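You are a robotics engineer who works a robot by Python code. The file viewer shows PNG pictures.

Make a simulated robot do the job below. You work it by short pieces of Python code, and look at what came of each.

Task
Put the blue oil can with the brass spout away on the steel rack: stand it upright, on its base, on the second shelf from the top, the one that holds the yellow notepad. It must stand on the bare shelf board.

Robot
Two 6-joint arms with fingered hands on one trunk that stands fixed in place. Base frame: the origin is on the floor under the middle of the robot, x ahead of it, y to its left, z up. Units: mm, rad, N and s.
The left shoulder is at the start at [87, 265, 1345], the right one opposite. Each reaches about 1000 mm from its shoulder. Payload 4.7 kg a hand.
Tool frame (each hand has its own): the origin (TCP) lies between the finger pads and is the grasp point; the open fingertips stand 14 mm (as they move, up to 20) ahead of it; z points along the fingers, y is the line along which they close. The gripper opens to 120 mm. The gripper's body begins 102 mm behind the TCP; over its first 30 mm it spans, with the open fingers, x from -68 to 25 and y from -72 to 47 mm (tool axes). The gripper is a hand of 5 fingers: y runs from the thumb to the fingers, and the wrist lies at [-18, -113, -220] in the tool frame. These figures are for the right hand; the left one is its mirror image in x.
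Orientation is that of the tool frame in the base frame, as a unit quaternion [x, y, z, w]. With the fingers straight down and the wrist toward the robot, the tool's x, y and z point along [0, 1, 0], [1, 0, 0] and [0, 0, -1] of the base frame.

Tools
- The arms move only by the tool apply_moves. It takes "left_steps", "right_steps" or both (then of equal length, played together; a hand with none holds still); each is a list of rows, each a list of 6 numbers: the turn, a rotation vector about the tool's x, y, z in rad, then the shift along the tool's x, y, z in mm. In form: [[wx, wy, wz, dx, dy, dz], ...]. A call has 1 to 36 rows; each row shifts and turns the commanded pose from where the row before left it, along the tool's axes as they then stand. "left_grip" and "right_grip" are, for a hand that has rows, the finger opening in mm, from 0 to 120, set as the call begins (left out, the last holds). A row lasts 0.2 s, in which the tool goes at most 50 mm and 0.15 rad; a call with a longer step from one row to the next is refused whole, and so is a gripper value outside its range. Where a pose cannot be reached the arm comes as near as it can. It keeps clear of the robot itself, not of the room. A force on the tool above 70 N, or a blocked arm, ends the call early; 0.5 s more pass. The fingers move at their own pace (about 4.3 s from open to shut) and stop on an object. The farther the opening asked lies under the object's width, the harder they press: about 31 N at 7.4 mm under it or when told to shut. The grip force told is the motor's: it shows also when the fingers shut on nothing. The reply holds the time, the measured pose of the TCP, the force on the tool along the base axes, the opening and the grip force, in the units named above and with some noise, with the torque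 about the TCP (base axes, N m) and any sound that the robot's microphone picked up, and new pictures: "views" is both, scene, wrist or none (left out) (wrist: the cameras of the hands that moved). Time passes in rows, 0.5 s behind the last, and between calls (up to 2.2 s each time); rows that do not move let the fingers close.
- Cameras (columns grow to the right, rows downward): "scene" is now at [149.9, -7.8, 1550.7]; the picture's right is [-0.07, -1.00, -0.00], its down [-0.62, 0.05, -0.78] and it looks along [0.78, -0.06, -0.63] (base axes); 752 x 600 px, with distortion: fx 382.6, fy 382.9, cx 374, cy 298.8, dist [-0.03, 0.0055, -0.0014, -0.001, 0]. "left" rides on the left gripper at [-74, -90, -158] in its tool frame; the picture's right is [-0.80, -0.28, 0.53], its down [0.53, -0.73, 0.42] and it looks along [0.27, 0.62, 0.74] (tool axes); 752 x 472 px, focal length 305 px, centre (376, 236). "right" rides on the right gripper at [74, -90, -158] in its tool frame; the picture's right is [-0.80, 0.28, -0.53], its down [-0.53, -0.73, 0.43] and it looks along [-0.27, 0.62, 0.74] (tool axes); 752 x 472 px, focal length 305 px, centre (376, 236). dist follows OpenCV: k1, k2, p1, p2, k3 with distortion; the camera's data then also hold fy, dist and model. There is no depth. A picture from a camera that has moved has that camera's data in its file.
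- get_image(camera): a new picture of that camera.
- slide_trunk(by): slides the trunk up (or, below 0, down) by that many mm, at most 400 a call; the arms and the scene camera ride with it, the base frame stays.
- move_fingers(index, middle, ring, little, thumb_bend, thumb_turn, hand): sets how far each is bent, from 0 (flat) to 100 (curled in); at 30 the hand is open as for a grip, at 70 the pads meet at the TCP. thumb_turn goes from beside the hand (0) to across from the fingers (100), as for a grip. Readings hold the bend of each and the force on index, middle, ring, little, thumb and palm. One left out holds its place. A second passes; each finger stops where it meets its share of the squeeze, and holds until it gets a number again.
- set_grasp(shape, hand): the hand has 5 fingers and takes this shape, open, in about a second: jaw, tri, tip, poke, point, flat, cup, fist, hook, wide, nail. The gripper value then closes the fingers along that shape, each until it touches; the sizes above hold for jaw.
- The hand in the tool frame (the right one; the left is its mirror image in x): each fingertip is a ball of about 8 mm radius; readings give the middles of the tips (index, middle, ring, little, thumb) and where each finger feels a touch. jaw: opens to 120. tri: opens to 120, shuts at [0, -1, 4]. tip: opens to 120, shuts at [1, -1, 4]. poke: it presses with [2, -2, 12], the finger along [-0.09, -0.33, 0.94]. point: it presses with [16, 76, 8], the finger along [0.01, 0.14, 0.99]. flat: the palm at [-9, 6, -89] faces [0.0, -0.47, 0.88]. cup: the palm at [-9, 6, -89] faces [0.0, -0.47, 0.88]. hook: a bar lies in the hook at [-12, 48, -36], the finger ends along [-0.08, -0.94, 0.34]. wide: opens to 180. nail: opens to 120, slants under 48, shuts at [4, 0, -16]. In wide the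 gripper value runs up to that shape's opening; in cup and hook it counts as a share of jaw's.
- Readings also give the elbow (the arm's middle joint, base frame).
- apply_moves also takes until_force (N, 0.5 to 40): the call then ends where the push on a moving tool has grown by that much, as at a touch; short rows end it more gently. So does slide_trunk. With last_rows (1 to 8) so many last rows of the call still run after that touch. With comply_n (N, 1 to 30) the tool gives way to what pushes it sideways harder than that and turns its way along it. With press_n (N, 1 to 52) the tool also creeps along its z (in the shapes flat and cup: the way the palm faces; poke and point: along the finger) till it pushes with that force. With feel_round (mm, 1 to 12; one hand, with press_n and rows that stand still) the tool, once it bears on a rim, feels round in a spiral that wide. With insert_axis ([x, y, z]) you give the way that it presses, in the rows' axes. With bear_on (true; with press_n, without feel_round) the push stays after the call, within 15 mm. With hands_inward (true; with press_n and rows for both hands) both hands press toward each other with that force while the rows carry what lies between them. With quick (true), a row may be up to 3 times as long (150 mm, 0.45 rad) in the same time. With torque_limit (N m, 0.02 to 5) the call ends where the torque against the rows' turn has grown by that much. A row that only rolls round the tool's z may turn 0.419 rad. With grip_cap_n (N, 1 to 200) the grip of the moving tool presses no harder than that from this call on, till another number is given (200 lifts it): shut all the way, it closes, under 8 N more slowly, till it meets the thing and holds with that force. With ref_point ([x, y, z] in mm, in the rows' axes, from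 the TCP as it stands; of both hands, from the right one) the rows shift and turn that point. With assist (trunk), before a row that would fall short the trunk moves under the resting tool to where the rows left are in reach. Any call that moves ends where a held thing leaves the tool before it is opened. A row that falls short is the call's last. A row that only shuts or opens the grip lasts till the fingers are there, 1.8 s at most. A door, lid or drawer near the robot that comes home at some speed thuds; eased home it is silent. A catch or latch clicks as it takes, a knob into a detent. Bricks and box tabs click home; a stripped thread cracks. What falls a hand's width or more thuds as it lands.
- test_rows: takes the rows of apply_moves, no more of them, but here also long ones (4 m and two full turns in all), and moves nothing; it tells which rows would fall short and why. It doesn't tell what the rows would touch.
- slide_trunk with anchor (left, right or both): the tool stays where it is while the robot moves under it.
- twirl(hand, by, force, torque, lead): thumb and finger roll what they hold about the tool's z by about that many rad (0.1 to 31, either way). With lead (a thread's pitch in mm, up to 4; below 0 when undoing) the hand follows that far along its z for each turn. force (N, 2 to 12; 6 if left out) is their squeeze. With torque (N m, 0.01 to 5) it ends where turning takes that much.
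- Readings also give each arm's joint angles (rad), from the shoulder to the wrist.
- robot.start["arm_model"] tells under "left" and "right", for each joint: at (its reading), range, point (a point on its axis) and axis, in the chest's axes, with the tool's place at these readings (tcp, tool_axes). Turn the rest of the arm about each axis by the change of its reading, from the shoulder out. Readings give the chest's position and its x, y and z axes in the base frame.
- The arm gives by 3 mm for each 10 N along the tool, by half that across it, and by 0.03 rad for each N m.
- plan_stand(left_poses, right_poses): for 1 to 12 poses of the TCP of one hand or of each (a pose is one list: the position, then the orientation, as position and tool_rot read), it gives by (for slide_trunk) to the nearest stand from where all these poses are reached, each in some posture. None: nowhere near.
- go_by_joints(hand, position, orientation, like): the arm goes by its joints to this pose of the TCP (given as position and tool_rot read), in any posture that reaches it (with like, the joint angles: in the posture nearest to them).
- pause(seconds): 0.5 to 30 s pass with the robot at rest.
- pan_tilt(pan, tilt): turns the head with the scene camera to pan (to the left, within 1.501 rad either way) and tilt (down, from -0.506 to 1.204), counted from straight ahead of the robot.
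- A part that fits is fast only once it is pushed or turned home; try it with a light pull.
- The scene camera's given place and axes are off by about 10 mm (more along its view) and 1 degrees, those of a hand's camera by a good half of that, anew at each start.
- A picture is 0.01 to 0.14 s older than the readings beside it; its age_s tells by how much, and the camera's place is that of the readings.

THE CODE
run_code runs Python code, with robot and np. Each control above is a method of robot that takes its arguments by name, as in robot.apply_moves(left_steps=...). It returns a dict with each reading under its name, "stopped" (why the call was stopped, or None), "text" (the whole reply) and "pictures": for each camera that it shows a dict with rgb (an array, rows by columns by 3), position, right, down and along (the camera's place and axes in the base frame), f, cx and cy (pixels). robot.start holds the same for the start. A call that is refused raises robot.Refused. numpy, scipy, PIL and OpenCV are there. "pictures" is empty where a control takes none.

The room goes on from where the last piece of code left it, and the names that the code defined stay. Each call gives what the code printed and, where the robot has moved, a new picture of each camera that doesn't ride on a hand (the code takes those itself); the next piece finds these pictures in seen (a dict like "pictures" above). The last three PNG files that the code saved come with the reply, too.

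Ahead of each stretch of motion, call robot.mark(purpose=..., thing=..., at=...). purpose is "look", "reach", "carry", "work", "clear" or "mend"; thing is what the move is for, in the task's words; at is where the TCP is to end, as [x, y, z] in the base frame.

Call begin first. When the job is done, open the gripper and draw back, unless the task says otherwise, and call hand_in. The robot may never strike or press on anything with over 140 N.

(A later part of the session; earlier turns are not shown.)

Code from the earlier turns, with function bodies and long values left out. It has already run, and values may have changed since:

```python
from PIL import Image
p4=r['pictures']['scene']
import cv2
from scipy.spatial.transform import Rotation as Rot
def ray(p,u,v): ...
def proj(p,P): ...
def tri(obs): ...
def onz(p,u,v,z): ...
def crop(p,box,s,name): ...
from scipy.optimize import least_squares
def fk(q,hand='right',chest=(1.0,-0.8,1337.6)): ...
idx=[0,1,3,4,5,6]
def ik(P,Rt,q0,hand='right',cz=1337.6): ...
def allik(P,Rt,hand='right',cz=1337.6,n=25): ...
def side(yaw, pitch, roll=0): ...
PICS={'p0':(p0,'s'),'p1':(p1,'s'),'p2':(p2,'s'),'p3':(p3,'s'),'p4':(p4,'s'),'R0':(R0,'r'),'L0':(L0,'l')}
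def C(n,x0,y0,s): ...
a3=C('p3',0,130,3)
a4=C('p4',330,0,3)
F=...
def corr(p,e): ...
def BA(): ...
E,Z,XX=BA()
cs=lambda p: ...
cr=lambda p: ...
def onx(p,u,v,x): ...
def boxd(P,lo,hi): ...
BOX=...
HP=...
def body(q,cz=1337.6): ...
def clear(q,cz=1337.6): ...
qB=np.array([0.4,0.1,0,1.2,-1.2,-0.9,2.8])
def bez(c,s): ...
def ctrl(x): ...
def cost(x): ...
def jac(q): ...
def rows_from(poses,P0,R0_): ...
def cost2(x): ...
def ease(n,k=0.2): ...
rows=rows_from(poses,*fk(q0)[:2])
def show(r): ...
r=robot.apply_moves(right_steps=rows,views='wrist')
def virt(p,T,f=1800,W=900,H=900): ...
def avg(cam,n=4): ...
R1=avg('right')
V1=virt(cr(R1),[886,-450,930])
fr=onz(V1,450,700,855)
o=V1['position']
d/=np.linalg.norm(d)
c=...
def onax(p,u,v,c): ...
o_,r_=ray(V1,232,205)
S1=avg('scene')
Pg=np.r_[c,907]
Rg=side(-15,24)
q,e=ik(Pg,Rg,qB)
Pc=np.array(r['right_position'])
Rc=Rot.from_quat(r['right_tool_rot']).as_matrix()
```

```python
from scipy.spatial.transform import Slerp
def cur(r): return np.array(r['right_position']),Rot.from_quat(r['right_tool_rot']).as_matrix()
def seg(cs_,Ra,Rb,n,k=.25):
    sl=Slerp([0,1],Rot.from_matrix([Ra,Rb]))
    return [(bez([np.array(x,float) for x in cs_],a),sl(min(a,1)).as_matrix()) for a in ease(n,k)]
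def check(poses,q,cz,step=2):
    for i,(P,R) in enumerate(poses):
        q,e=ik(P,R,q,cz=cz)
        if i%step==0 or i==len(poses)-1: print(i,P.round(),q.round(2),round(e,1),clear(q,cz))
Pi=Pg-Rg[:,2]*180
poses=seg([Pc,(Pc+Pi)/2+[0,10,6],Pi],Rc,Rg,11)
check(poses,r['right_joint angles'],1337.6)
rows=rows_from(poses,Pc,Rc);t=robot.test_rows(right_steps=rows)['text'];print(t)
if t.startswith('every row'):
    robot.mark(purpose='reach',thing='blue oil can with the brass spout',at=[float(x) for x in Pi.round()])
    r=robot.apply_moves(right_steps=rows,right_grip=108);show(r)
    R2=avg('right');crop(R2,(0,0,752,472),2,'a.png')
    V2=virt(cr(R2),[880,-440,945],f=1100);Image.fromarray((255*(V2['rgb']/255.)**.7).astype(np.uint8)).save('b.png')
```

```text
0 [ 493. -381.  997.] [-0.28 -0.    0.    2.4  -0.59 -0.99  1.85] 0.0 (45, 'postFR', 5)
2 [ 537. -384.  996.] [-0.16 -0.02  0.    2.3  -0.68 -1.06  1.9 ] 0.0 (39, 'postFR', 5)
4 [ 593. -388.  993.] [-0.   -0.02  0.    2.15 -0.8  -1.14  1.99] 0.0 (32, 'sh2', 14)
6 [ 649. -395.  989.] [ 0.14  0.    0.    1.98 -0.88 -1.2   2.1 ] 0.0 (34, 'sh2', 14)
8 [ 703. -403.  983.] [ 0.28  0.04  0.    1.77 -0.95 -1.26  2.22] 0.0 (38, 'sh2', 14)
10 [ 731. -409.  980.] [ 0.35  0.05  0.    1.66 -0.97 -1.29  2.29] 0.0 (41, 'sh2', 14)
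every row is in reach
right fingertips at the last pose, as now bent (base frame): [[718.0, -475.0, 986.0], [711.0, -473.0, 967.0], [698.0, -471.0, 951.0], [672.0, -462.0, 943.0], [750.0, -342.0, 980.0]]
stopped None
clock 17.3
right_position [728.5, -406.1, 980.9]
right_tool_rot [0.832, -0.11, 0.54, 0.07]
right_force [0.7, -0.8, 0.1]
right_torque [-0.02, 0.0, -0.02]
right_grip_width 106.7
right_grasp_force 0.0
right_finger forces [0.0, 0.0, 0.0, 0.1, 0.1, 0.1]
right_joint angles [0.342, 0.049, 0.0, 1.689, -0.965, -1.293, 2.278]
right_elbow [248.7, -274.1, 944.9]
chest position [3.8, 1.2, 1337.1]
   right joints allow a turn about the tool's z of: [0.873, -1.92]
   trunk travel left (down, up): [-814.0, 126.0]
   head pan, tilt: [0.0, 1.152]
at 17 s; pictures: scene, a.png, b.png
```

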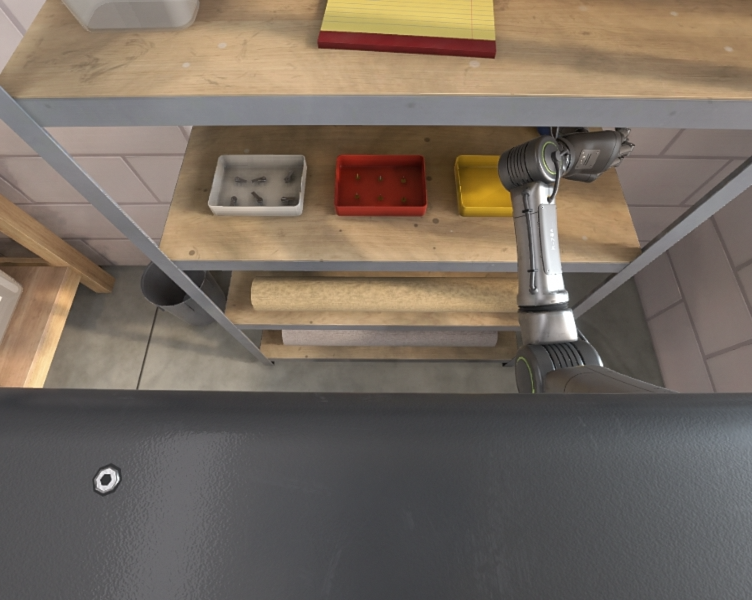

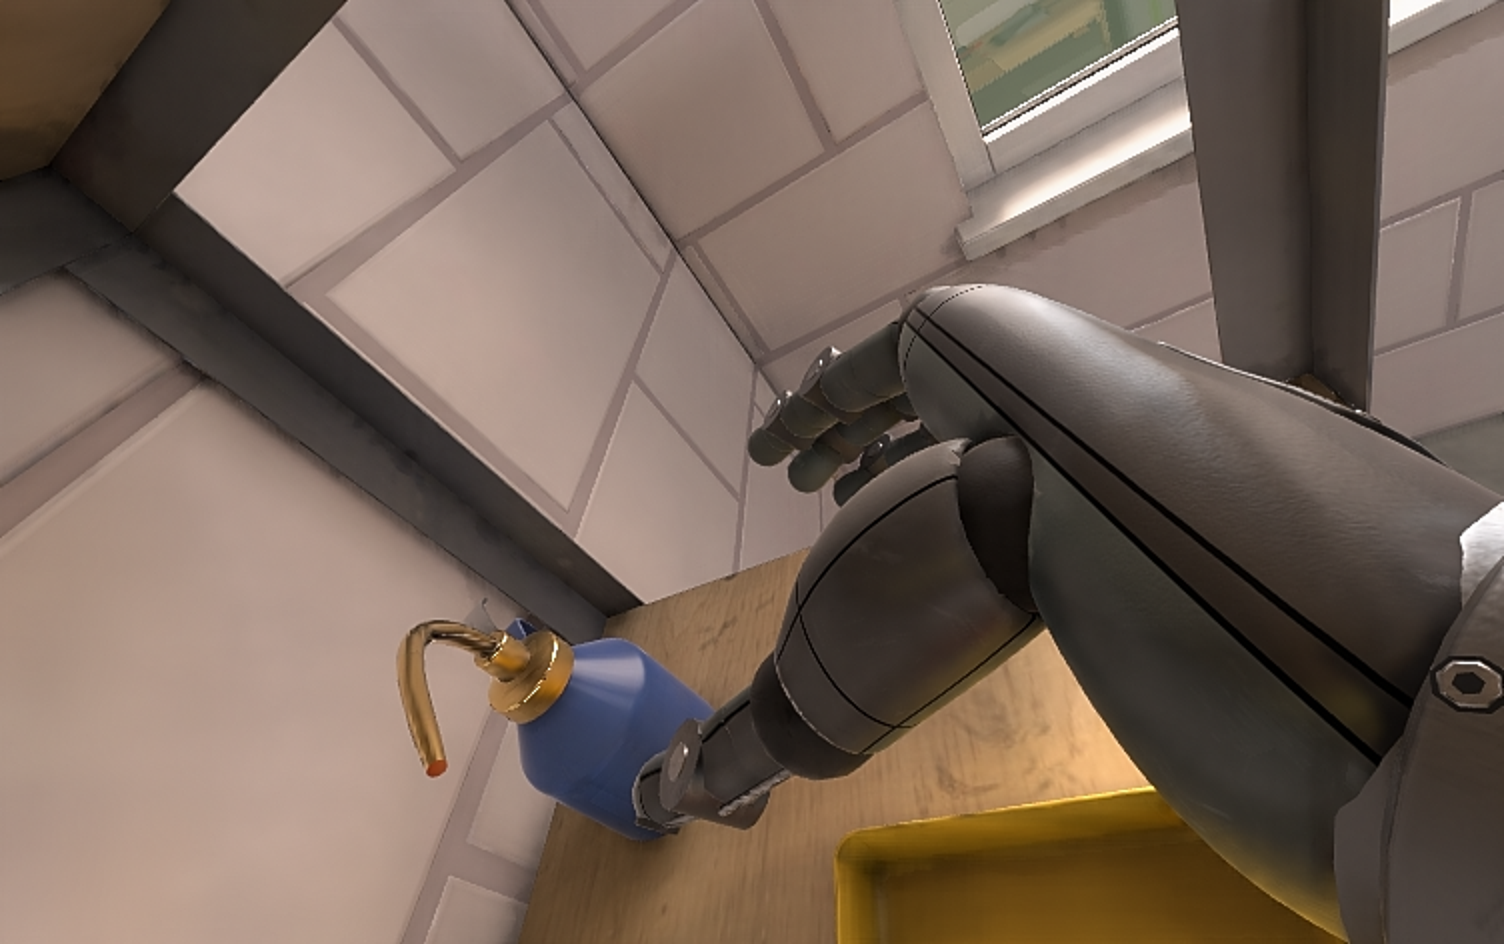

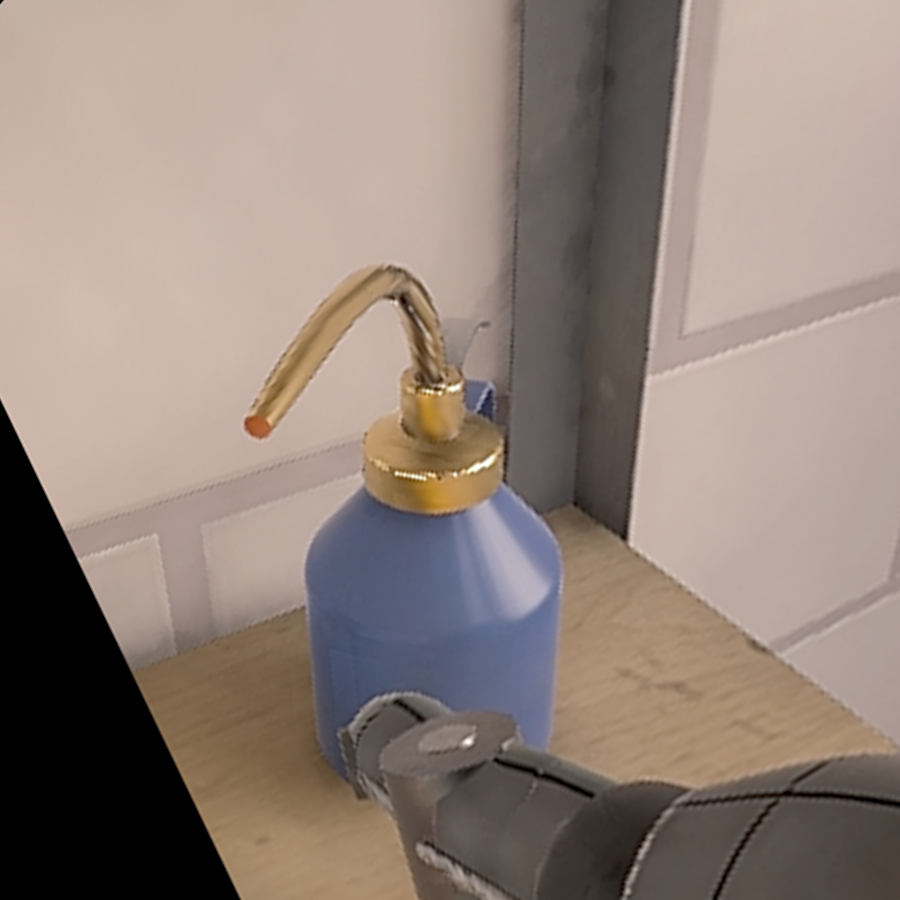

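```python
tip=tri([(V1,232,205),(V2,258,426)]);print('tip',tip)
print('neck top',tri([(V1,452,299),(V2,432,378)]))
print('cap',tri([(V1,451,360),(V2,433,447)]))
print('BR3',tri([(V1,646,576),(V2,572,505)]))
print('knot',tri([(V1,762,703),(V2,757,646)]))
print('tray corner',tri([(cr(R1),273,349),(cr(R2),421.5,417.5)]))
print('handle',tri([(V1,547,347),(V2,495,383)]),'lever',tri([(V1,541,283),(V2,490,324)]))
# add the new views to the calibration
def back(V,p,u,v):
    o,rr=ray(V,u,v);return proj(p,o+rr*300)[0]
PICS['R1']=(R1,'r');PICS['R2']=(R2,'r')
def ob(a,b): return [('R1',*back(V1,cr(R1),*a)),('R2',*back(V2,cr(R2),*b))]
F['tip']=(0,ob((232,205),(258,426)));F['neck']=(0,ob((452,299),(432,378)));F['cap']=(0,ob((451,360),(433,447)))
F['BR3']=(3,ob((646,576),(572,505)));F['knot']=(3,ob((762,703),(757,646))+[a4(823,419),a3(621,572)])
Eo=E;E,Z,XX=BA();print(E)
for k in ['tip','neck','cap','BR3','BR2','knot','FR2','FR3']: print(k,XX[k].round(1))
Pc,Rc=cur(r)
print(proj(cr(R2),Pc+np.array(r['right_fingertips'])@Rc.T)*2, proj(R2,Pc+np.array(r['right_fingertips'])@Rc.T)*2)
for yaw,pit in [(-5,24),(-10,24),(-15,24),(-20,24),(-15,30),(-10,30)]:
    Rg=side(yaw,pit);Pg=np.r_[XX['cap'][:2],907];tt=Rg.T@(XX['tip']-Pg);print(yaw,pit,tt.round(),np.linalg.norm(tt-[74,-90,-158]).round(),'tray corner',(Rg.T@(np.array([738,-358,897])-Pg)).round(),(Rg.T@(np.array([738,-300,897])-Pg)).round())
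```

```text
tip (array([ 797.789, -356.943, 1027.503]), [12.3, 12.3])
neck top (array([ 886.062, -444.122,  974.42 ]), [9.4, 9.4])
cap (array([ 877.144, -439.984,  956.793]), [10.4, 10.4])
BR3 (array([ 946.845, -546.888,  848.439]), [0.5, 0.5])
knot (array([ 835.544, -543.999,  849.599]), [0.8, 0.8])
tray corner (array([ 746.93 , -365.239,  880.119]), [0.8, 0.8])
handle (array([ 916.192, -487.846,  946.943]), [8.6, 8.6]) lever (array([ 918.699, -486.539,  968.926]), [8.5, 8.5])
rms 2.4079235398183183 max 27.413188475501574 z [1221.592  847.08 ]
{'s': array([-0.   , -0.01 , -0.005,  8.   , -3.889, -2.474]), 'r': array([-0.004,  0.006,  0.001,  1.106,  2.446, -6.405]), 'l': array([-0.001, -0.006,  0.002, -0.843,  0.326,  4.71 ])}
tip [ 807.3 -351.9 1014.4]
neck [ 883.1 -437.5  967.9]
cap [ 877.1 -433.8  948.5]
BR3 [ 945.  -547.1  847. ]
BR2 [ 939.7 -544.3 1221.6]
knot [ 835.2 -544.9  847.1]
FR2 [ 500.1 -513.5 1221.6]
FR3 [ 500.  -513.9  847.1]
[[771.246 451.607]
 [813.163 478.941]
 [858.891 498.32 ]
 [926.553 503.509]
 [675.936 806.74 ]] [[778.693 459.741]
 [821.68  487.759]
 [868.664 507.687]
 [938.692 513.453]
 [680.672 832.956]]
-5 24 [  67.  -76. -114.] 47.0 tray corner [ -68.  -63. -129.] [ -70. -121. -133.]
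-10 24 [  64.  -69. -119.] 45.0 tray corner [ -70.  -51. -133.] [ -74. -108. -142.]
-15 24 [  62.  -61. -125.] 46.0 tray corner [ -72.  -37. -137.] [ -78.  -93. -150.]
-20 24 [  60.  -53. -129.] 49.0 tray corner [ -73.  -24. -139.] [ -81.  -78. -157.]
-15 30 [  49.  -61. -130.] 47.0 tray corner [ -86.  -37. -128.] [ -93.  -93. -141.]
-10 30 [  52.  -69. -125.] 45.0 tray corner [ -84.  -51. -125.] [ -89. -108. -134.]
at 17 s; pictures: none, as the robot has not moved
```

```python
for k in ['tip','neck','cap']: F.pop(k)
E,Z,XX=BA();print(E)
for k in ['BR3','BR2','knot','FR2','FR3']: print(k,XX[k].round(1))
print('cap now',onz(V2,433,447,961),'neck',onz(V2,432,378,981))
S2=avg('scene');R2b=avg('right')
A=Image.fromarray(np.vstack([S1['rgb'][105:160,500:640],S2['rgb'][105:160,500:640]]));A.resize((A.width*8,A.height*8),Image.BICUBIC).save('a.png')
V1n=virt(cr(R1),[886,-450,930])
V2b=virt(cr(R2b),[880,-440,945],f=1100);Image.fromarray((255*(V2b['rgb']/255.)**.7).astype(np.uint8)).save('b.png')
print(np.abs(R2b['rgb'].astype(int)-R2['rgb']).mean())
print(r['text'])
```

```text
rms 0.3569826827595298 max 1.5407087651792146 z [1221.523  847.616]
{'s': array([ 0.   , -0.01 , -0.005,  8.112, -4.072, -2.629]), 'r': array([-0.   ,  0.004,  0.002,  2.851,  4.211, -6.163]), 'l': array([-0.001, -0.005,  0.001, -1.472,  0.393,  4.631])}
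BR3 [ 943.5 -546.6  847.5]
BR2 [ 941.  -544.8 1221.5]
knot [ 834.1 -544.4  847.6]
FR2 [ 500.7 -514.1 1221.5]
FR3 [ 500.3 -513.7  847.6]
cap now [ 861.36  -422.278  961.   ] neck [ 863.866 -423.723  981.   ]
0.44006566294025723
clock: 17.3
left_position: [337.2, 369.0, 1435.4]
left_tool_rot: [0.707, 0.707, 0.001, -0.001]
left_force: [0.0, 0.4, -0.6]
left_torque: [0.02, -0.03, 0.01]
left_grip_width: 119.5
left_grasp_force: 0.1
left_shape: jaw
left_bend: [30.0, 30.0, 30.0, 30.0, 30.0, 97.0]
left_finger forces: [0.0, 0.0, 0.0, 0.0, 0.0, 0.0]
left_fingertips: [[-7.1, 67.4, 4.3], [13.0, 68.1, 4.7], [33.7, 68.5, -0.4], [51.0, 67.2, -21.6], [-0.7, -69.3, 4.2]]
left_joint angles: [0.846, 2.211, 0.0, 2.356, 2.122, -1.307, 0.883]
left_elbow: [2.7, 615.7, 1577.9]
right_position: [728.5, -406.1, 980.9]
right_tool_rot: [0.832, -0.11, 0.54, 0.07]
right_force: [0.7, -0.8, 0.1]
right_torque: [-0.02, 0.0, -0.02]
right_grip_width: 106.7
right_grasp_force: 0.0
right_shape: jaw
right_bend: [34.0, 34.0, 34.0, 35.0, 35.0, 98.0]
right_finger forces: [0.0, 0.0, 0.0, 0.1, 0.1, 0.1]
right_fingertips: [[7.3, 62.4, 5.5], [-13.3, 62.0, 4.6], [-33.1, 62.7, -0.3], [-50.8, 61.9, -20.0], [0.3, -64.7, 3.1]]
right_joint angles: [0.342, 0.049, 0.0, 1.689, -0.965, -1.293, 2.278]
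right_elbow: [248.7, -274.1, 944.9]
right joints allow a turn about the tool's z of: [0.873, -1.92]
trunk travel left (down, up): [-814.0, 126.0]
chest position: [3.8, 1.2, 1337.1]
chest axes: [[1.0, 0.0, -0.0024], [0.0, 1.0, -0.0011], [0.0024, 0.0011, 1.0]]
head pan, tilt: [0.0, 1.152]
at 17 s; pictures: a.png, b.png
```

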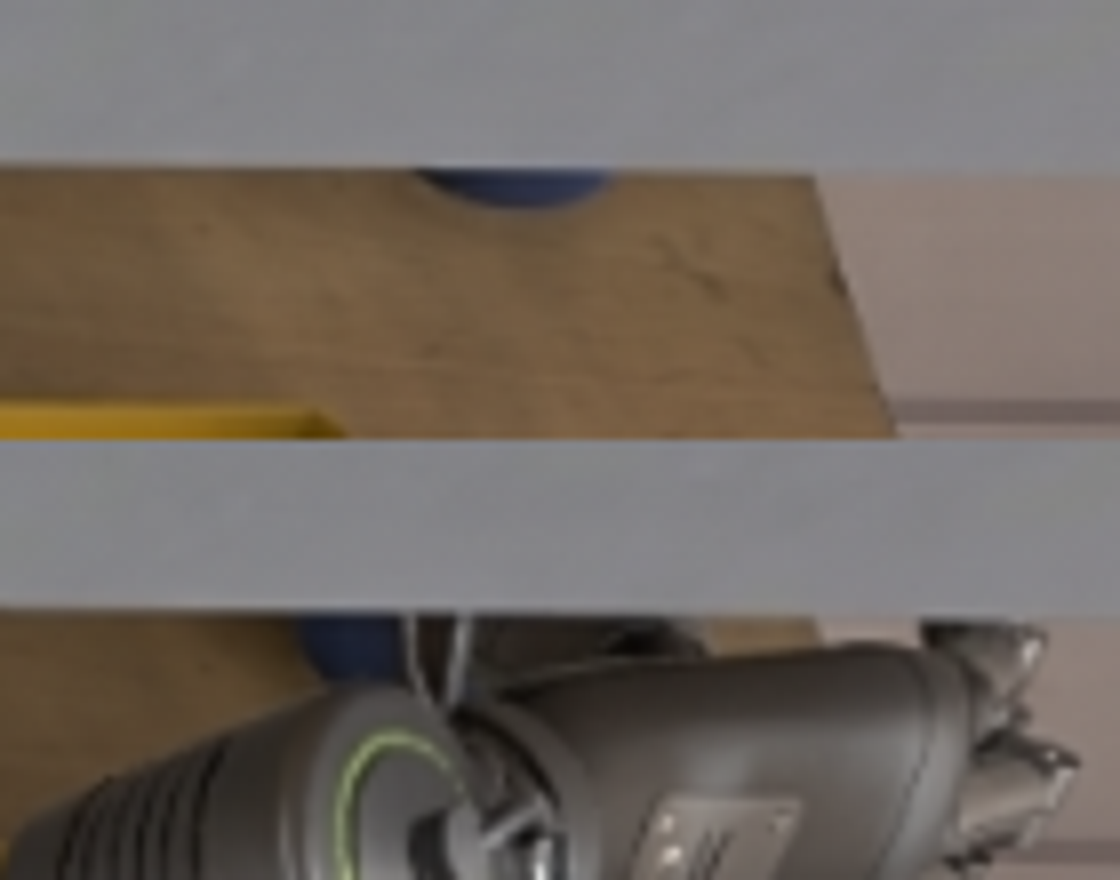

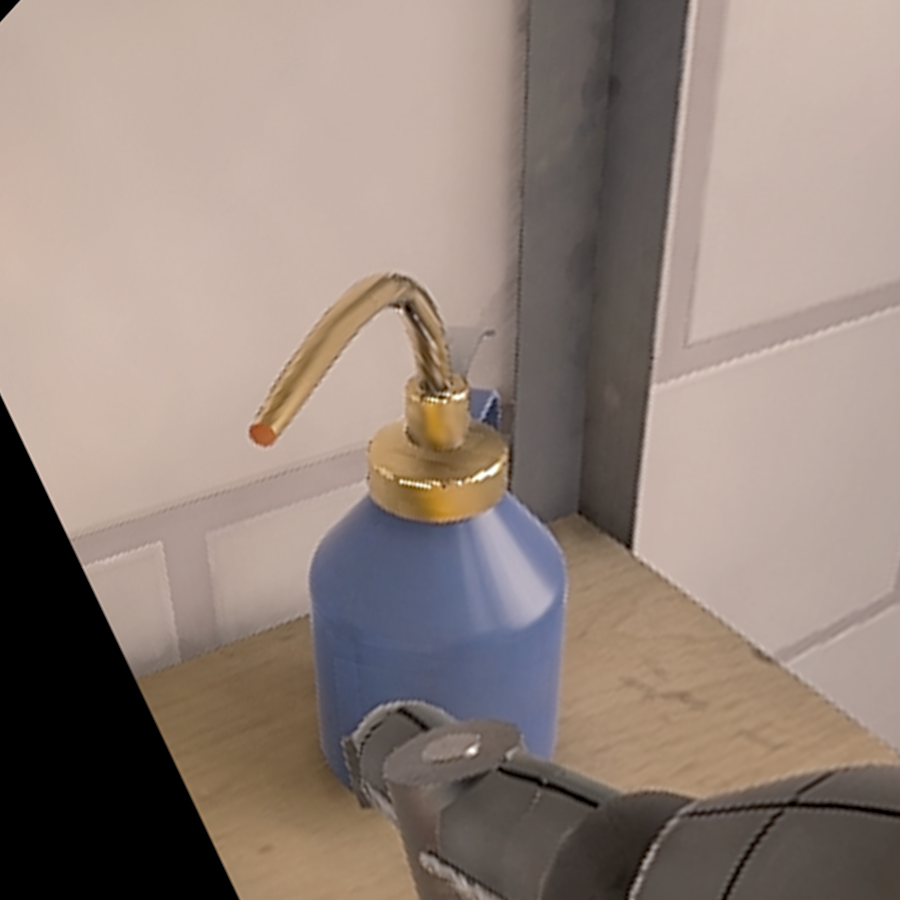

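```python
b1=C('R1',0,0,2);b2=C('R2',0,0,2)
F['beamBR']=(0,[b1(281,267),b2(174,190)]);F['beamB2']=(0,[b1(234,310),b2(64,268)]);F['under']=(0,[b1(227,250),b2(50,166)])
F['trayc']=(0,[b1(546,699),b2(843,835)]);F['post3']=(3,[b1(579,529),b2(644,604)])
F['wj1']=(0,[b1(384,303),b2(326,294)]);F['wj2']=(0,[b1(546,451),b2(568,512)])
E,Z,XX=BA();print(E)
for k in ['BR3','BR2','knot','FR2','FR3','beamBR','beam2R','under','trayc','post3']: print(k,XX[k].round(1))
def re(V,praw):  # the same virtual picture under the new calibration
    return V
V1n=virt(cr(R1),[895,-455,925]);V2b=virt(cr(R2b),[875,-432,940],f=1100)
zb=Z[1]
def circ(c,rad,z): a=np.linspace(0,2*np.pi,90);return np.c_[c[0]+rad*np.cos(a),c[1]+rad*np.sin(a),np.full(90,z)]
def mask(V):
    a=V['rgb'].astype(float);return (a[...,2]>a[...,0]*1.12+3)
def sil(V,c,rad,h1,r2,h2):
    pts=proj(V,np.vstack([circ(c,rad-1.5,zb),circ(c,rad,zb+3),circ(c,rad,zb+h1),circ(c,r2,zb+h2)]));return cv2.convexHull(pts.astype(np.float32))
def edge(V,keep):
    m=mask(V).astype(np.uint8);m=cv2.morphologyEx(m,cv2.MORPH_OPEN,np.ones((5,5),np.uint8));cn=max(cv2.findContours(m,cv2.RETR_EXTERNAL,cv2.CHAIN_APPROX_NONE)[0],key=len)[:,0][::4]
    return np.array([p for p in cn if keep(*p)],float)
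e1=edge(V1n,lambda u,v:(v>480) or (u<390 and v>410));e2=edge(V2b,lambda u,v:(520<v<690 and abs(u-450)>70) or (690<=v<740 and abs(u-450)>105))
def f(x):
    h1=sil(V1n,x[:2],x[4],x[5],18,x[6]);h2=sil(V2b,x[2:4],x[4],x[5],18,x[6])
    return [cv2.pointPolygonTest(h1,tuple(p),True) for p in e1]+[cv2.pointPolygonTest(h2,tuple(p),True) for p in e2]
s=least_squares(f,[900,-455,875,-432,39,67,93],diff_step=1e-3,loss='soft_l1');x=s.x;print(x,np.median(np.abs(s.fun)))
ims=[]
for V,cc in [(V1n,x[:2]),(V2b,x[2:4])]:
    im=(255*(V['rgb']/255.)**.7).astype(np.uint8).copy()
    for rad,h in [(x[4],0),(x[4],x[5]),(18,x[6])]: cv2.polylines(im,[proj(V,circ(cc,rad,zb+h)).round().astype(np.int32)],True,(0,255,0),1)
    ims.append(im[100:880,180:720])
Image.fromarray(np.hstack(ims)).save('a.png')
ims=[]
for S,cc in [(S1,x[:2]),(S2,x[2:4])]:
    im=cv2.resize(S['rgb'][105:160,500:640],None,fx=8,fy=8,interpolation=cv2.INTER_CUBIC)
    cv2.polylines(im,[((proj(cs(S),circ(cc,x[4]-1,zb))-[499.5,104.5])*8).astype(np.int32)],True,(0,255,0),1);ims.append(im)
Image.fromarray(np.vstack(ims)).save('b.png')
can=x.copy()
```

```text
rms 0.41034807526195965 max 1.658315572578561 z [1220.176  847.674]
{'s': array([-0.   , -0.01 , -0.006,  8.109, -3.883, -2.131]), 'r': array([ 0.002, -0.001,  0.002,  5.728,  5.815, -3.859]), 'l': array([-0.001, -0.004,  0.001, -2.482,  0.711,  5.538])}
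BR3 [ 942.3 -546.3  847.6]
BR2 [ 941.6 -544.7 1220.3]
knot [ 833.1 -543.8  847.7]
FR2 [ 501.8 -515.3 1220.1]
FR3 [ 500.2 -513.1  847.6]
beamBR [ 908.4 -550.4 1177.9]
beam2R [ 501.6 -515.3 1177.6]
under [ 941.  -546.2 1209.9]
trayc [ 745.  -367.3  877.6]
post3 [ 907.7 -547.4  847.5]
[ 899.07  -456.211  865.016 -426.911   37.521   65.195   91.196] 0.722019712614233
at 17 s; pictures: a.png, b.png
```

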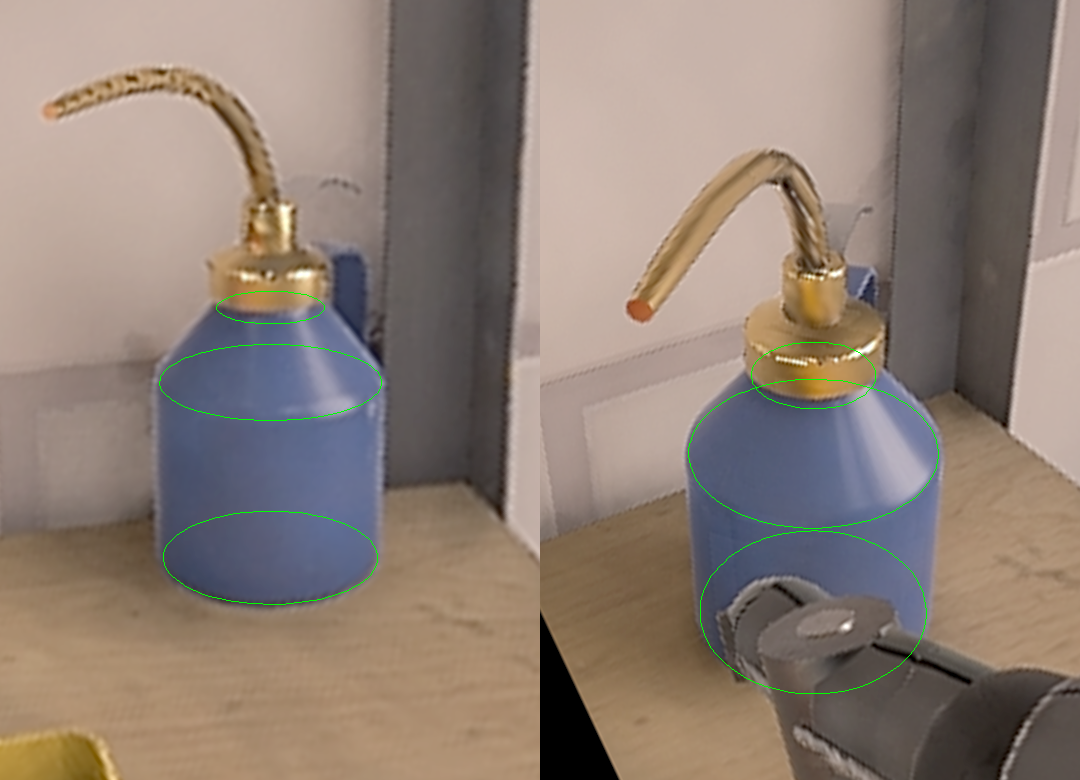

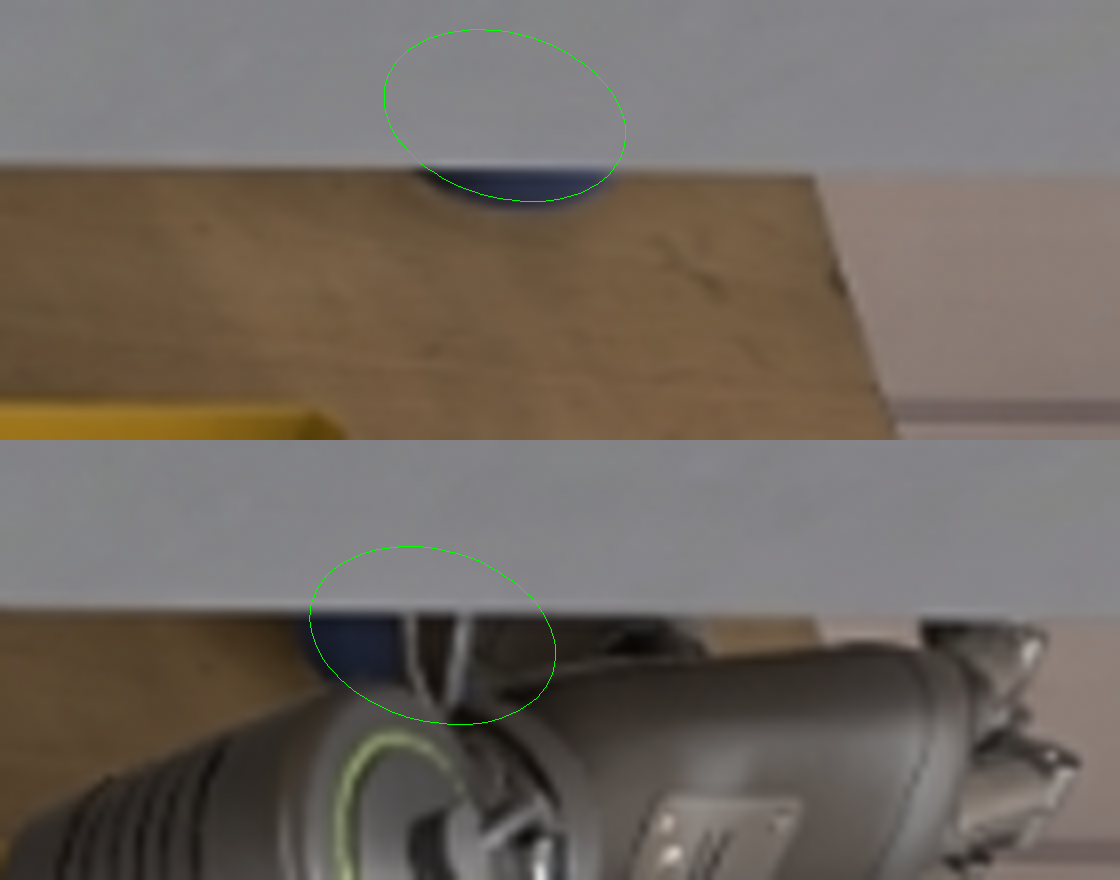

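```python
Pc,Rc=cur(r)
print('tips',proj(cr(R2),Pc+np.array(r['right_fingertips'])@Rc.T)[:2]*2+.5,'seen (768,447),(807,472)')
def rel(uv1,uv2,x0):
    def f(y):
        X=lambda cc,th:np.r_[cc+y[0]*np.array([np.cos(th),np.sin(th)]),zb+y[1]]
        return np.r_[proj(V1n,X(can[:2],y[2]))[0]-uv1,proj(V2b,X(can[2:4],y[3]))[0]-uv2,(y[2]-y[3])*5]
    s=least_squares(f,x0);return s.x,s.fun
y,fu=rel((50+180,111+100),(641-540+180,309+100),[100,170,2.3,2.3]);print(y[:2],np.degrees(y[2:]),fu)
c=np.array([865,-426.]);tip=np.r_[c+y[0]*np.array([np.cos(y[3]),np.sin(y[3])]),zb+y[1]];print(tip)
print('tray rim',[onz(cr(R2),*b2(*uv)[1:],z).round() for z in (880,890) for uv in [(843,835),(1150,788),(836,940)]])
print('tray rim scene',[onz(cs(p4),*a4(*uv)[1:],z).round() for z in (880,890) for uv in [(668,620),(632,467)]],onz(cs(p4),*a4(648,650)[1:],zb))
BOX['tray']=([603,-368,848],[746,-175,890]);BOX['sh3']=([498,-548,805],[943,442,849]);BOX['sh2']=([498,-548,1177],[943,442,1222])
for yaw,pit in [(-5,24),(-10,24),(-15,24),(-20,24),(-25,24),(-15,28),(-10,28),(-20,28)]:
    Rg=side(yaw,pit);Pg=np.r_[c,zb+53];tt=Rg.T@(tip-Pg);q,e=ik(Pg,Rg,qB)
    print(yaw,pit,tt.round(),np.linalg.norm(tt-[74,-90,-158]).round(),'tray',(Rg.T@(np.array([745,-367,888])-Pg)).round(),(Rg.T@(np.array([745,-310,888])-Pg)).round(),q.round(2))
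```

```text
tips [[764.515 446.835]
 [807.172 474.589]] seen (768,447),(807,472)
[122.904 179.243] [136.267 135.578] [-0.001  0.001  0.    -0.     0.06 ]
[ 777.222 -339.974 1026.917]
tray rim [array([ 744., -367.,  880.]), array([ 640., -367.,  880.]), array([ 748., -335.,  880.]), array([ 739., -363.,  890.]), array([ 640., -364.,  890.]), array([ 744., -333.,  890.])]
tray rim scene [array([ 611., -364.,  880.]), array([ 748., -363.,  880.]), array([ 603., -359.,  890.]), array([ 738., -358.,  890.])] [ 609.385 -363.136  847.674]
-5 24 [  77.  -78. -138.] 23.0 tray [ -62.  -48. -109.] [ -64. -105. -113.] [ 0.58  0.17  0.    1.01 -0.95 -0.9   2.6 ]
-10 24 [  74.  -69. -144.] 25.0 tray [ -64.  -37. -112.] [ -68.  -93. -121.] [ 0.62  0.15  0.    0.94 -1.01 -0.98  2.68]
-15 24 [  72.  -60. -149.] 31.0 tray [ -65.  -26. -115.] [ -71.  -81. -128.] [ 0.67  0.13  0.    0.86 -1.06 -1.06  2.76]
-20 24 [  70.  -51. -154.] 40.0 tray [ -66.  -14. -116.] [ -74.  -68. -134.] [ 0.73  0.12  0.    0.75 -1.1  -1.13  2.85]
-25 24 [  68.  -41. -157.] 49.0 tray [ -66.   -3. -117.] [ -76.  -54. -139.] [ 0.81  0.11  0.    0.6  -1.12 -1.2   2.96]
-15 28 [  61.  -60. -154.] 33.0 tray [ -73.  -26. -110.] [ -80.  -81. -123.] [ 0.68  0.14  0.    0.88 -0.98 -1.09  2.66]
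-10 28 [  64.  -69. -149.] 25.0 tray [ -71.  -37. -107.] [ -76.  -93. -116.] [ 0.64  0.16  0.    0.96 -0.93 -1.02  2.57]
-20 28 [  59.  -51. -158.] 42.0 tray [ -74.  -14. -111.] [ -83.  -68. -129.] [ 0.74  0.12  0.    0.77 -1.02 -1.16  2.75]
at 17 s; pictures: none, as the robot has not moved
```

```python
PIT=29;Rg=side(-23,PIT);hd=np.array([np.cos(np.radians(-23)),np.sin(np.radians(-23))])
Pg=np.r_[c+4*hd,901]
sd=np.array([np.cos(y[3]),np.sin(y[3])])
canS=[[*c,zb+38,40],[*c,zb+85,28],[*c,zb+125,12],[*(c+sd*30),zb+165,8],[*(c+sd*75),zb+185,8],[*tip,6],[*(c-sd*62),zb+100,10],[*(c-sd*62),zb+40,10],[*(c-sd*50),zb+130,10]]+[[*p_,3] for p_ in circ(c,36,zb+3)[::12]]
canT=np.array([np.r_[Rg.T@(np.array(s_[:3])-Pg),s_[3]] for s_ in canS])
HP0=HP.copy();HPc=HP0.copy();HPc[:4,1]-=20;HPc[4,1]+=20;HPc[5:7,1]-=12;HPc[14,3]=20;HPc=np.vstack([HPc,canT])
HP=HPc
for yaw in [-50,-35,-20,0,45,70]:
  for yy in [-340,-420]:
    o=[]
    for z,cz in [(1000,1337),(1180,1457),(1300,1457)]:
        q,e=ik(np.array([420,yy,z]),side(yaw,PIT),[0,0,0,2.3,-1,-1.4,1.8],cz=cz);o.append(f'{q[idx].round(2)} e{e:.0f} {clear(q,cz)}')
    print(yaw,yy,*o,sep='  ')
for yaw in [-35,-20,0,20]:
    q,e=ik(np.array([640,-370,1275]),side(yaw,PIT),[0,0,0,2.3,-1,-1.4,1.8],cz=1457);print('place',yaw,q.round(2),round(e,1),clear(q,1457))
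HP=HP0
```

```text
-50  -340  [ 0.06 -0.4   2.12 -1.6  -1.67  2.22] e45 (37, 'sh2', 14)  [ 0.18 -0.4   2.24 -1.67 -1.73  2.01] e47 (5, 'sh2', 4)  [ 0.48 -0.4   2.4  -1.86 -1.79  1.59] e34 (45, 'sh2', 26)
-50  -420  [-0.01 -0.3   2.22 -1.5  -1.63  2.18] e0 (56, 'postFR', 23)  [ 0.1  -0.3   2.34 -1.55 -1.69  1.98] e0 (27, 'sh2', 4)  [ 0.43 -0.21  2.49 -1.72 -1.85  1.53] e0 (52, 'sh2', 26)
-35  -340  [-0.1  -0.4   2.31 -1.34 -1.39  2.01] e56 (63, 'postFR', 22)  [ 0.05 -0.4   2.45 -1.37 -1.51  1.78] e56 (15, 'sh2', 22)  [ 0.45 -0.4   2.51 -1.65 -1.7   1.43] e47 (32, 'sh2', 25)
-35  -420  [-0.15 -0.32  2.36 -1.3  -1.38  2.04] e0 (49, 'postFR', 23)  [-0.03 -0.31  2.49 -1.32 -1.49  1.83] e0 (36, 'sh2', 4)  [ 0.36 -0.24  2.51 -1.55 -1.73  1.51] e40 (23, 'sh2', 25)
-20  -340  [-0.28 -0.4   2.46 -1.02 -1.13  1.79] e42 (86, 'postFR', 22)  [-0.12 -0.4   2.51 -1.1  -1.27  1.69] e49 (-4, 'sh2', 22)  [ 0.39 -0.4   2.51 -1.46 -1.62  1.38] e78 (15, 'sh2', 25)
-20  -420  [-0.27 -0.22  2.47 -1.   -1.26  1.89] e0 (49, 'postFR', 23)  [-0.15 -0.24  2.51 -1.08 -1.34  1.79] e27 (12, 'sh2', 22)  [ 0.28 -0.23  2.51 -1.35 -1.64  1.51] e84 (-4, 'sh2', 26)
0  -340  [-0.46 -0.4   2.51 -0.67 -0.87  1.54] e10 (99, 'sh3', 32)  [-0.37 -0.4   2.51 -0.75 -0.88  1.56] e54 (-9, 'sh2', 22)  [ 0.19 -0.4   2.51 -1.12 -1.38  1.38] e126 (-22, 'sh2', 26)
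0  -420  [-0.4   0.08  2.51 -0.59 -1.15  1.89] e11 (58, 'postFR', 23)  [-0.33  0.09  2.51 -0.65 -1.16  1.89] e56 (-8, 'sh2', 22)  [ 0.06  0.01  2.51 -0.87 -1.46  1.67] e135 (-47, 'sh2', 16)
45  -340  [-0.5   0.61  2.49  0.19 -0.75  1.66] e0 (96, 'sh2', 24)  [-0.48  0.82  2.51  0.17 -0.7   1.9 ] e32 (6, 'sh2', 22)  [-0.54  1.63  2.51 -0.27 -0.57  3.  ] e83 (0, 'sh2', 31)
45  -420  [-0.59  0.95  2.36  0.02 -0.5   2.12] e0 (43, 'postFR', 5)  [-0.63  1.21  2.48 -0.16 -0.61  2.51] e0 (14, 'sh2', 22)  [-0.59  1.6   2.51 -0.33 -0.7   3.  ] e60 (-1, 'sh2', 31)
70  -340  [-0.45  0.93  2.29  1.03 -0.43  1.05] e0 (75, 'postFR', 8)  [-0.47  1.16  2.4   0.74 -0.36  1.52] e0 (16, 'sh2', 5)  [-0.51  1.72  2.51 -0.34 -0.34  3.  ] e26 (27, 'sh2', 2)
70  -420  [-0.54  1.16  2.11  1.81 -0.21  0.39] e0 (31, 'postFR', 6)  [-0.63  1.44  2.21  1.01  0.04  1.38] e0 (16, 'sh2', 5)  [-0.51  1.66  2.33 -0.37 -0.17  3.  ] e72 (-7, 'sh2', 3)
place -35 [ 0.6  -0.09  0.    1.96 -1.33 -1.85  1.89] 0.0 (-2, 'sh2', 16)
place -20 [ 0.51 -0.05  0.    2.14 -1.09 -1.75  1.73] 0.0 (-2, 'sh2', 16)
place 0 [ 0.42  0.14  0.    2.32 -0.63 -1.75  1.65] 0.0 (-2, 'sh2', 16)
place 20 [ 0.33  0.46  0.    2.37 -0.08 -1.65  1.78] 0.0 (-2, 'sh2', 16)
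at 17 s; pictures: none, as the robot has not moved
```

```python
Pc,Rc=cur(r);Pa=Pg-Rg[:,2]*65
poses=seg([Pc,Pa-Rg[:,2]*35,Pa],Rc,Rg,6)
check(poses,r['right_joint angles'],1337.1,1)
for P,R in poses: print((R.T@(tip-P)).round(),(R.T@(np.r_[c,900]-P)).round(),(R.T@(np.array([745,-367,885])-P)).round())
rows=rows_from(poses,Pc,Rc);t=robot.test_rows(right_steps=rows)['text'];print(t)
if t.startswith('every row'):
    robot.mark(purpose='reach',thing='blue oil can with the brass spout',at=[float(x) for x in Pg.round()])
    r=robot.apply_moves(right_steps=rows);show(r)
    R3=avg('right')
    V3=virt(cr(R3),[*c,935],f=700)
    im=(255*(V3['rgb']/255.)**.7).astype(np.uint8).copy()
    for rad,h in [(39,0),(39,66),(20,95),(20,106),(8.5,126)]: cv2.polylines(im,[proj(V3,circ(c,rad,zb+h)).round().astype(np.int32)],True,(0,255,0),1)
    cv2.circle(im,tuple(proj(V3,tip)[0].astype(int)),5,(255,0,0),1)
    Image.fromarray(im).save('b.png');crop(R3,(0,0,752,472),2,'a.png')
```

```text
0 [ 740. -404.  975.] [ 0.38  0.04  0.    1.62 -0.98 -1.29  2.31] 0.0 (39, 'sh2', 14)
1 [ 761. -401.  963.] [ 0.44  0.05  0.    1.5  -1.   -1.31  2.37] 0.0 (48, 'sh2', 14)
2 [ 780. -400.  953.] [ 0.49  0.05  0.    1.38 -1.01 -1.32  2.43] 0.0 (49, 'tray', 8)
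3 [ 797. -400.  944.] [ 0.55  0.06  0.    1.27 -1.01 -1.33  2.49] 0.0 (41, 'tray', 8)
4 [ 811. -403.  936.] [ 0.6   0.07  0.    1.17 -1.01 -1.34  2.54] 0.0 (36, 'tray', 8)
5 [ 816. -405.  933.] [ 0.62  0.07  0.    1.12 -1.01 -1.35  2.56] 0.0 (35, 'tray', 8)
[ 55. -72.  -4.] [-16. -13. 147.] [-84. -37.  33.]
[ 56. -63. -30.] [-11.  -7. 124.] [-82. -27.  11.]
[ 56. -56. -53.] [ -8.  -2. 103.] [-81. -19.  -9.]
[ 55. -50. -73.] [-5.  0. 85.] [-80. -13. -26.]
[ 54. -46. -92.] [-3.  0. 69.] [-80.  -9. -41.]
[  53.  -45. -100.] [-3. -0. 62.] [-81.  -7. -48.]
every row is in reach
right fingertips at the last pose, as now bent (base frame): [[800.0, -467.0, 936.0], [791.0, -463.0, 919.0], [778.0, -459.0, 904.0], [754.0, -447.0, 898.0], [844.0, -349.0, 931.0]]
stopped None
clock 19.0
right_position [815.5, -407.7, 931.5]
right_tool_rot [0.845, -0.172, 0.497, 0.103]
right_force [-0.9, -0.5, -0.5]
right_torque [0.04, -0.01, 0.01]
right_grip_width 106.7
right_grasp_force 0.1
right_finger forces [0.0, 0.0, 0.0, 0.0, 0.0, 0.0]
right_joint angles [0.611, 0.073, 0.0, 1.143, -1.009, -1.353, 2.552]
right_elbow [349.7, -269.1, 1005.1]
chest position [4.4, 2.1, 1337.2]
   right joints allow a turn about the tool's z of: [0.698, -1.92]
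   trunk travel left (down, up): [-814.0, 126.0]
   head pan, tilt: [0.0, 1.152]
at 19 s; pictures: scene, b.png, a.png
```

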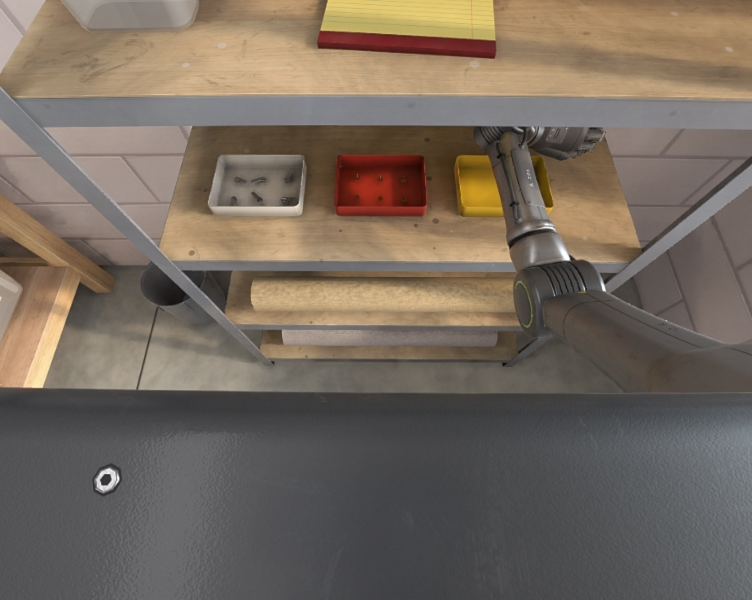

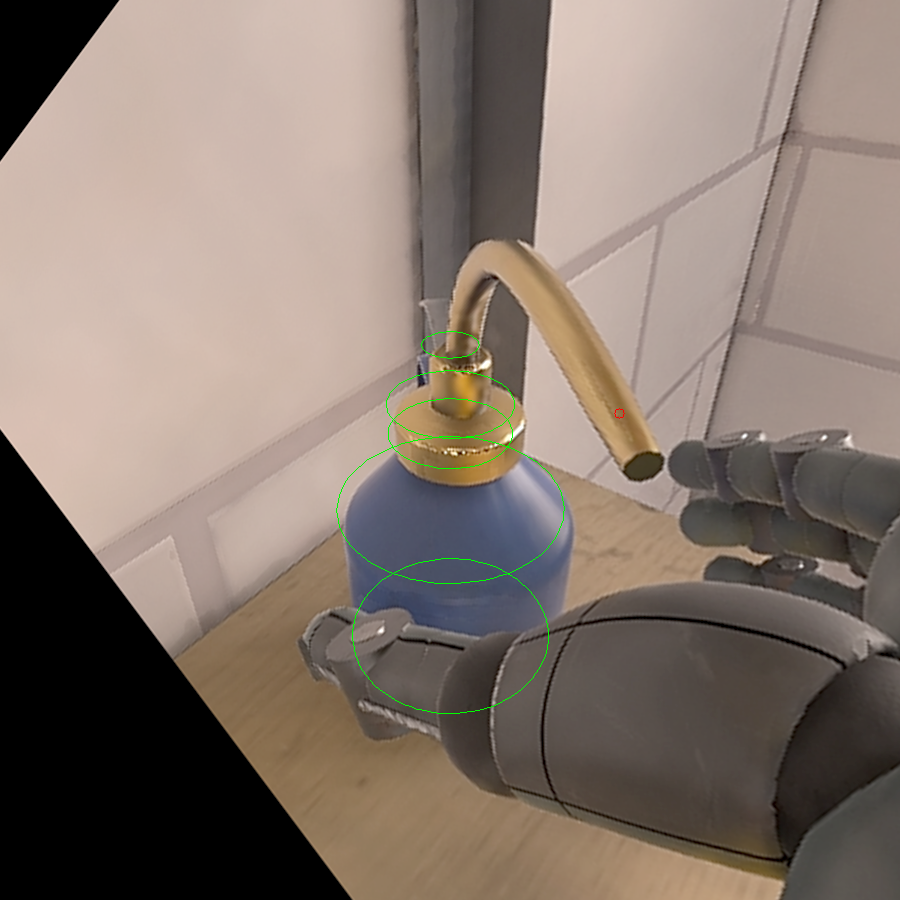

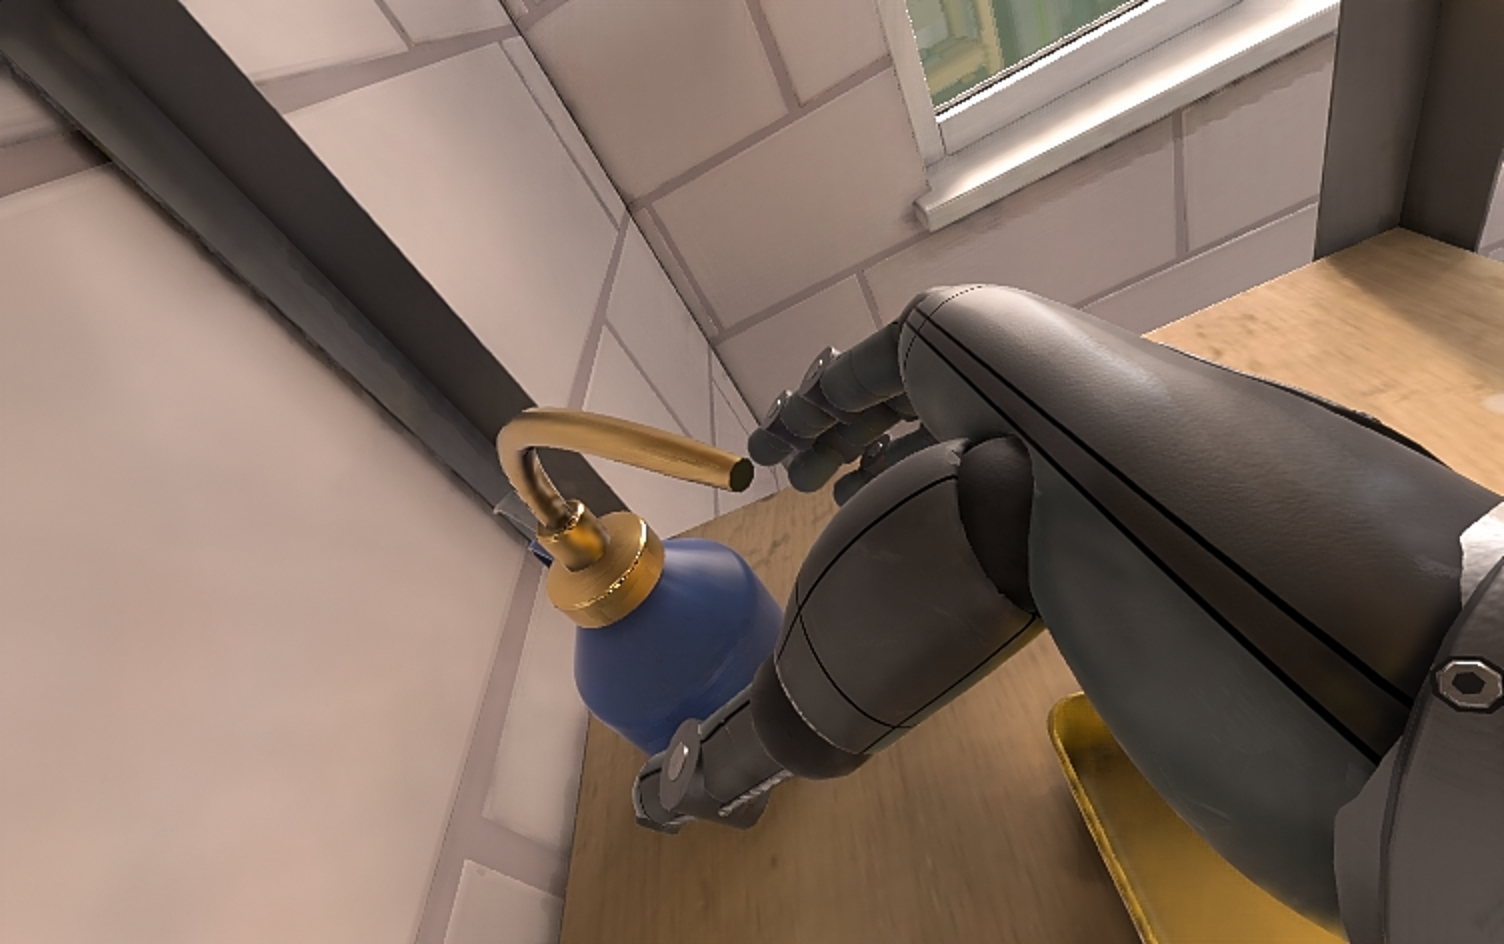

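```python
b3=C('R3',0,0,2);PICS['R3']=(R3,'r')
print('tip',tri([(cr(R2),*b2(436,768)[1:]),(cr(R3),*b3(741,475)[1:])]))
print('neck',tri([(V2b,814-360,263+100),(V3,461,358)]),'cap',tri([(V2b,815-360,331+100),(V3,460,419)]))
F['tip']=(0,[b2(436,768),b3(741,475)])
F['neck']=(0,[('R2',*back(V2b,cr(R2),454,363)),('R3',*back(V3,cr(R3),461,358))])
F['cap']=(0,[('R2',*back(V2b,cr(R2),455,431)),('R3',*back(V3,cr(R3),460,419))])
F['FRin']=(3,[b2(1309,374),b3(1398,227)])
F['wj3']=(0,[b1(301,371),b2(203,380),b3(113,164)])
F['sill']=(0,[b1(990,256),b2(965,260),b3(929,231)])
F['win']=(0,[b1(1052,118),b2(983,134),b3(937,113)])
E,Z,XX=BA();print(E)
for k in ['tip','neck','cap','FRin','BR3','BR2','FR2','FR3','beam2R']: print(k,XX[k].round(1))
Pc,Rc=cur(r)
print('tips',proj(cr(R3),Pc+np.array(r['right_fingertips'])@Rc.T)[:2]*2+.5,'seen (768,447),(807,472)')
```

```text
tip (array([ 773.047, -337.642, 1026.584]), [2.9, 2.9])
neck (array([ 858.555, -422.6  ,  975.52 ]), [2.6, 2.6]) cap (array([ 858.551, -422.692,  954.569]), [2.7, 2.7])
rms 1.4217272093456594 max 19.190292221175827 z [1223.772  851.151]
{'s': array([ 0.001, -0.01 , -0.006,  7.674, -4.01 , -3.589]), 'r': array([ 0.002,  0.003, -0.001,  2.24 ,  4.128, -8.256]), 'l': array([-0.001, -0.006,  0.001, -0.584,  0.63 ,  3.284])}
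tip [ 772.7 -331.9 1031.1]
neck [ 861.7 -423.9  975.6]
cap [ 858.  -418.7  958.3]
FRin [ 505.8 -543.3  851.3]
BR3 [ 941.4 -544.6  851. ]
BR2 [ 938.  -541.5 1223.8]
FR2 [ 499.6 -511.9 1223.6]
FR3 [ 499.2 -511.3  851.1]
beam2R [ 499.7 -512.5 1180.7]
tips [[771.278 447.294]
 [812.63  474.682]] seen (768,447),(807,472)
at 19 s; pictures: none, as the robot has not moved
```

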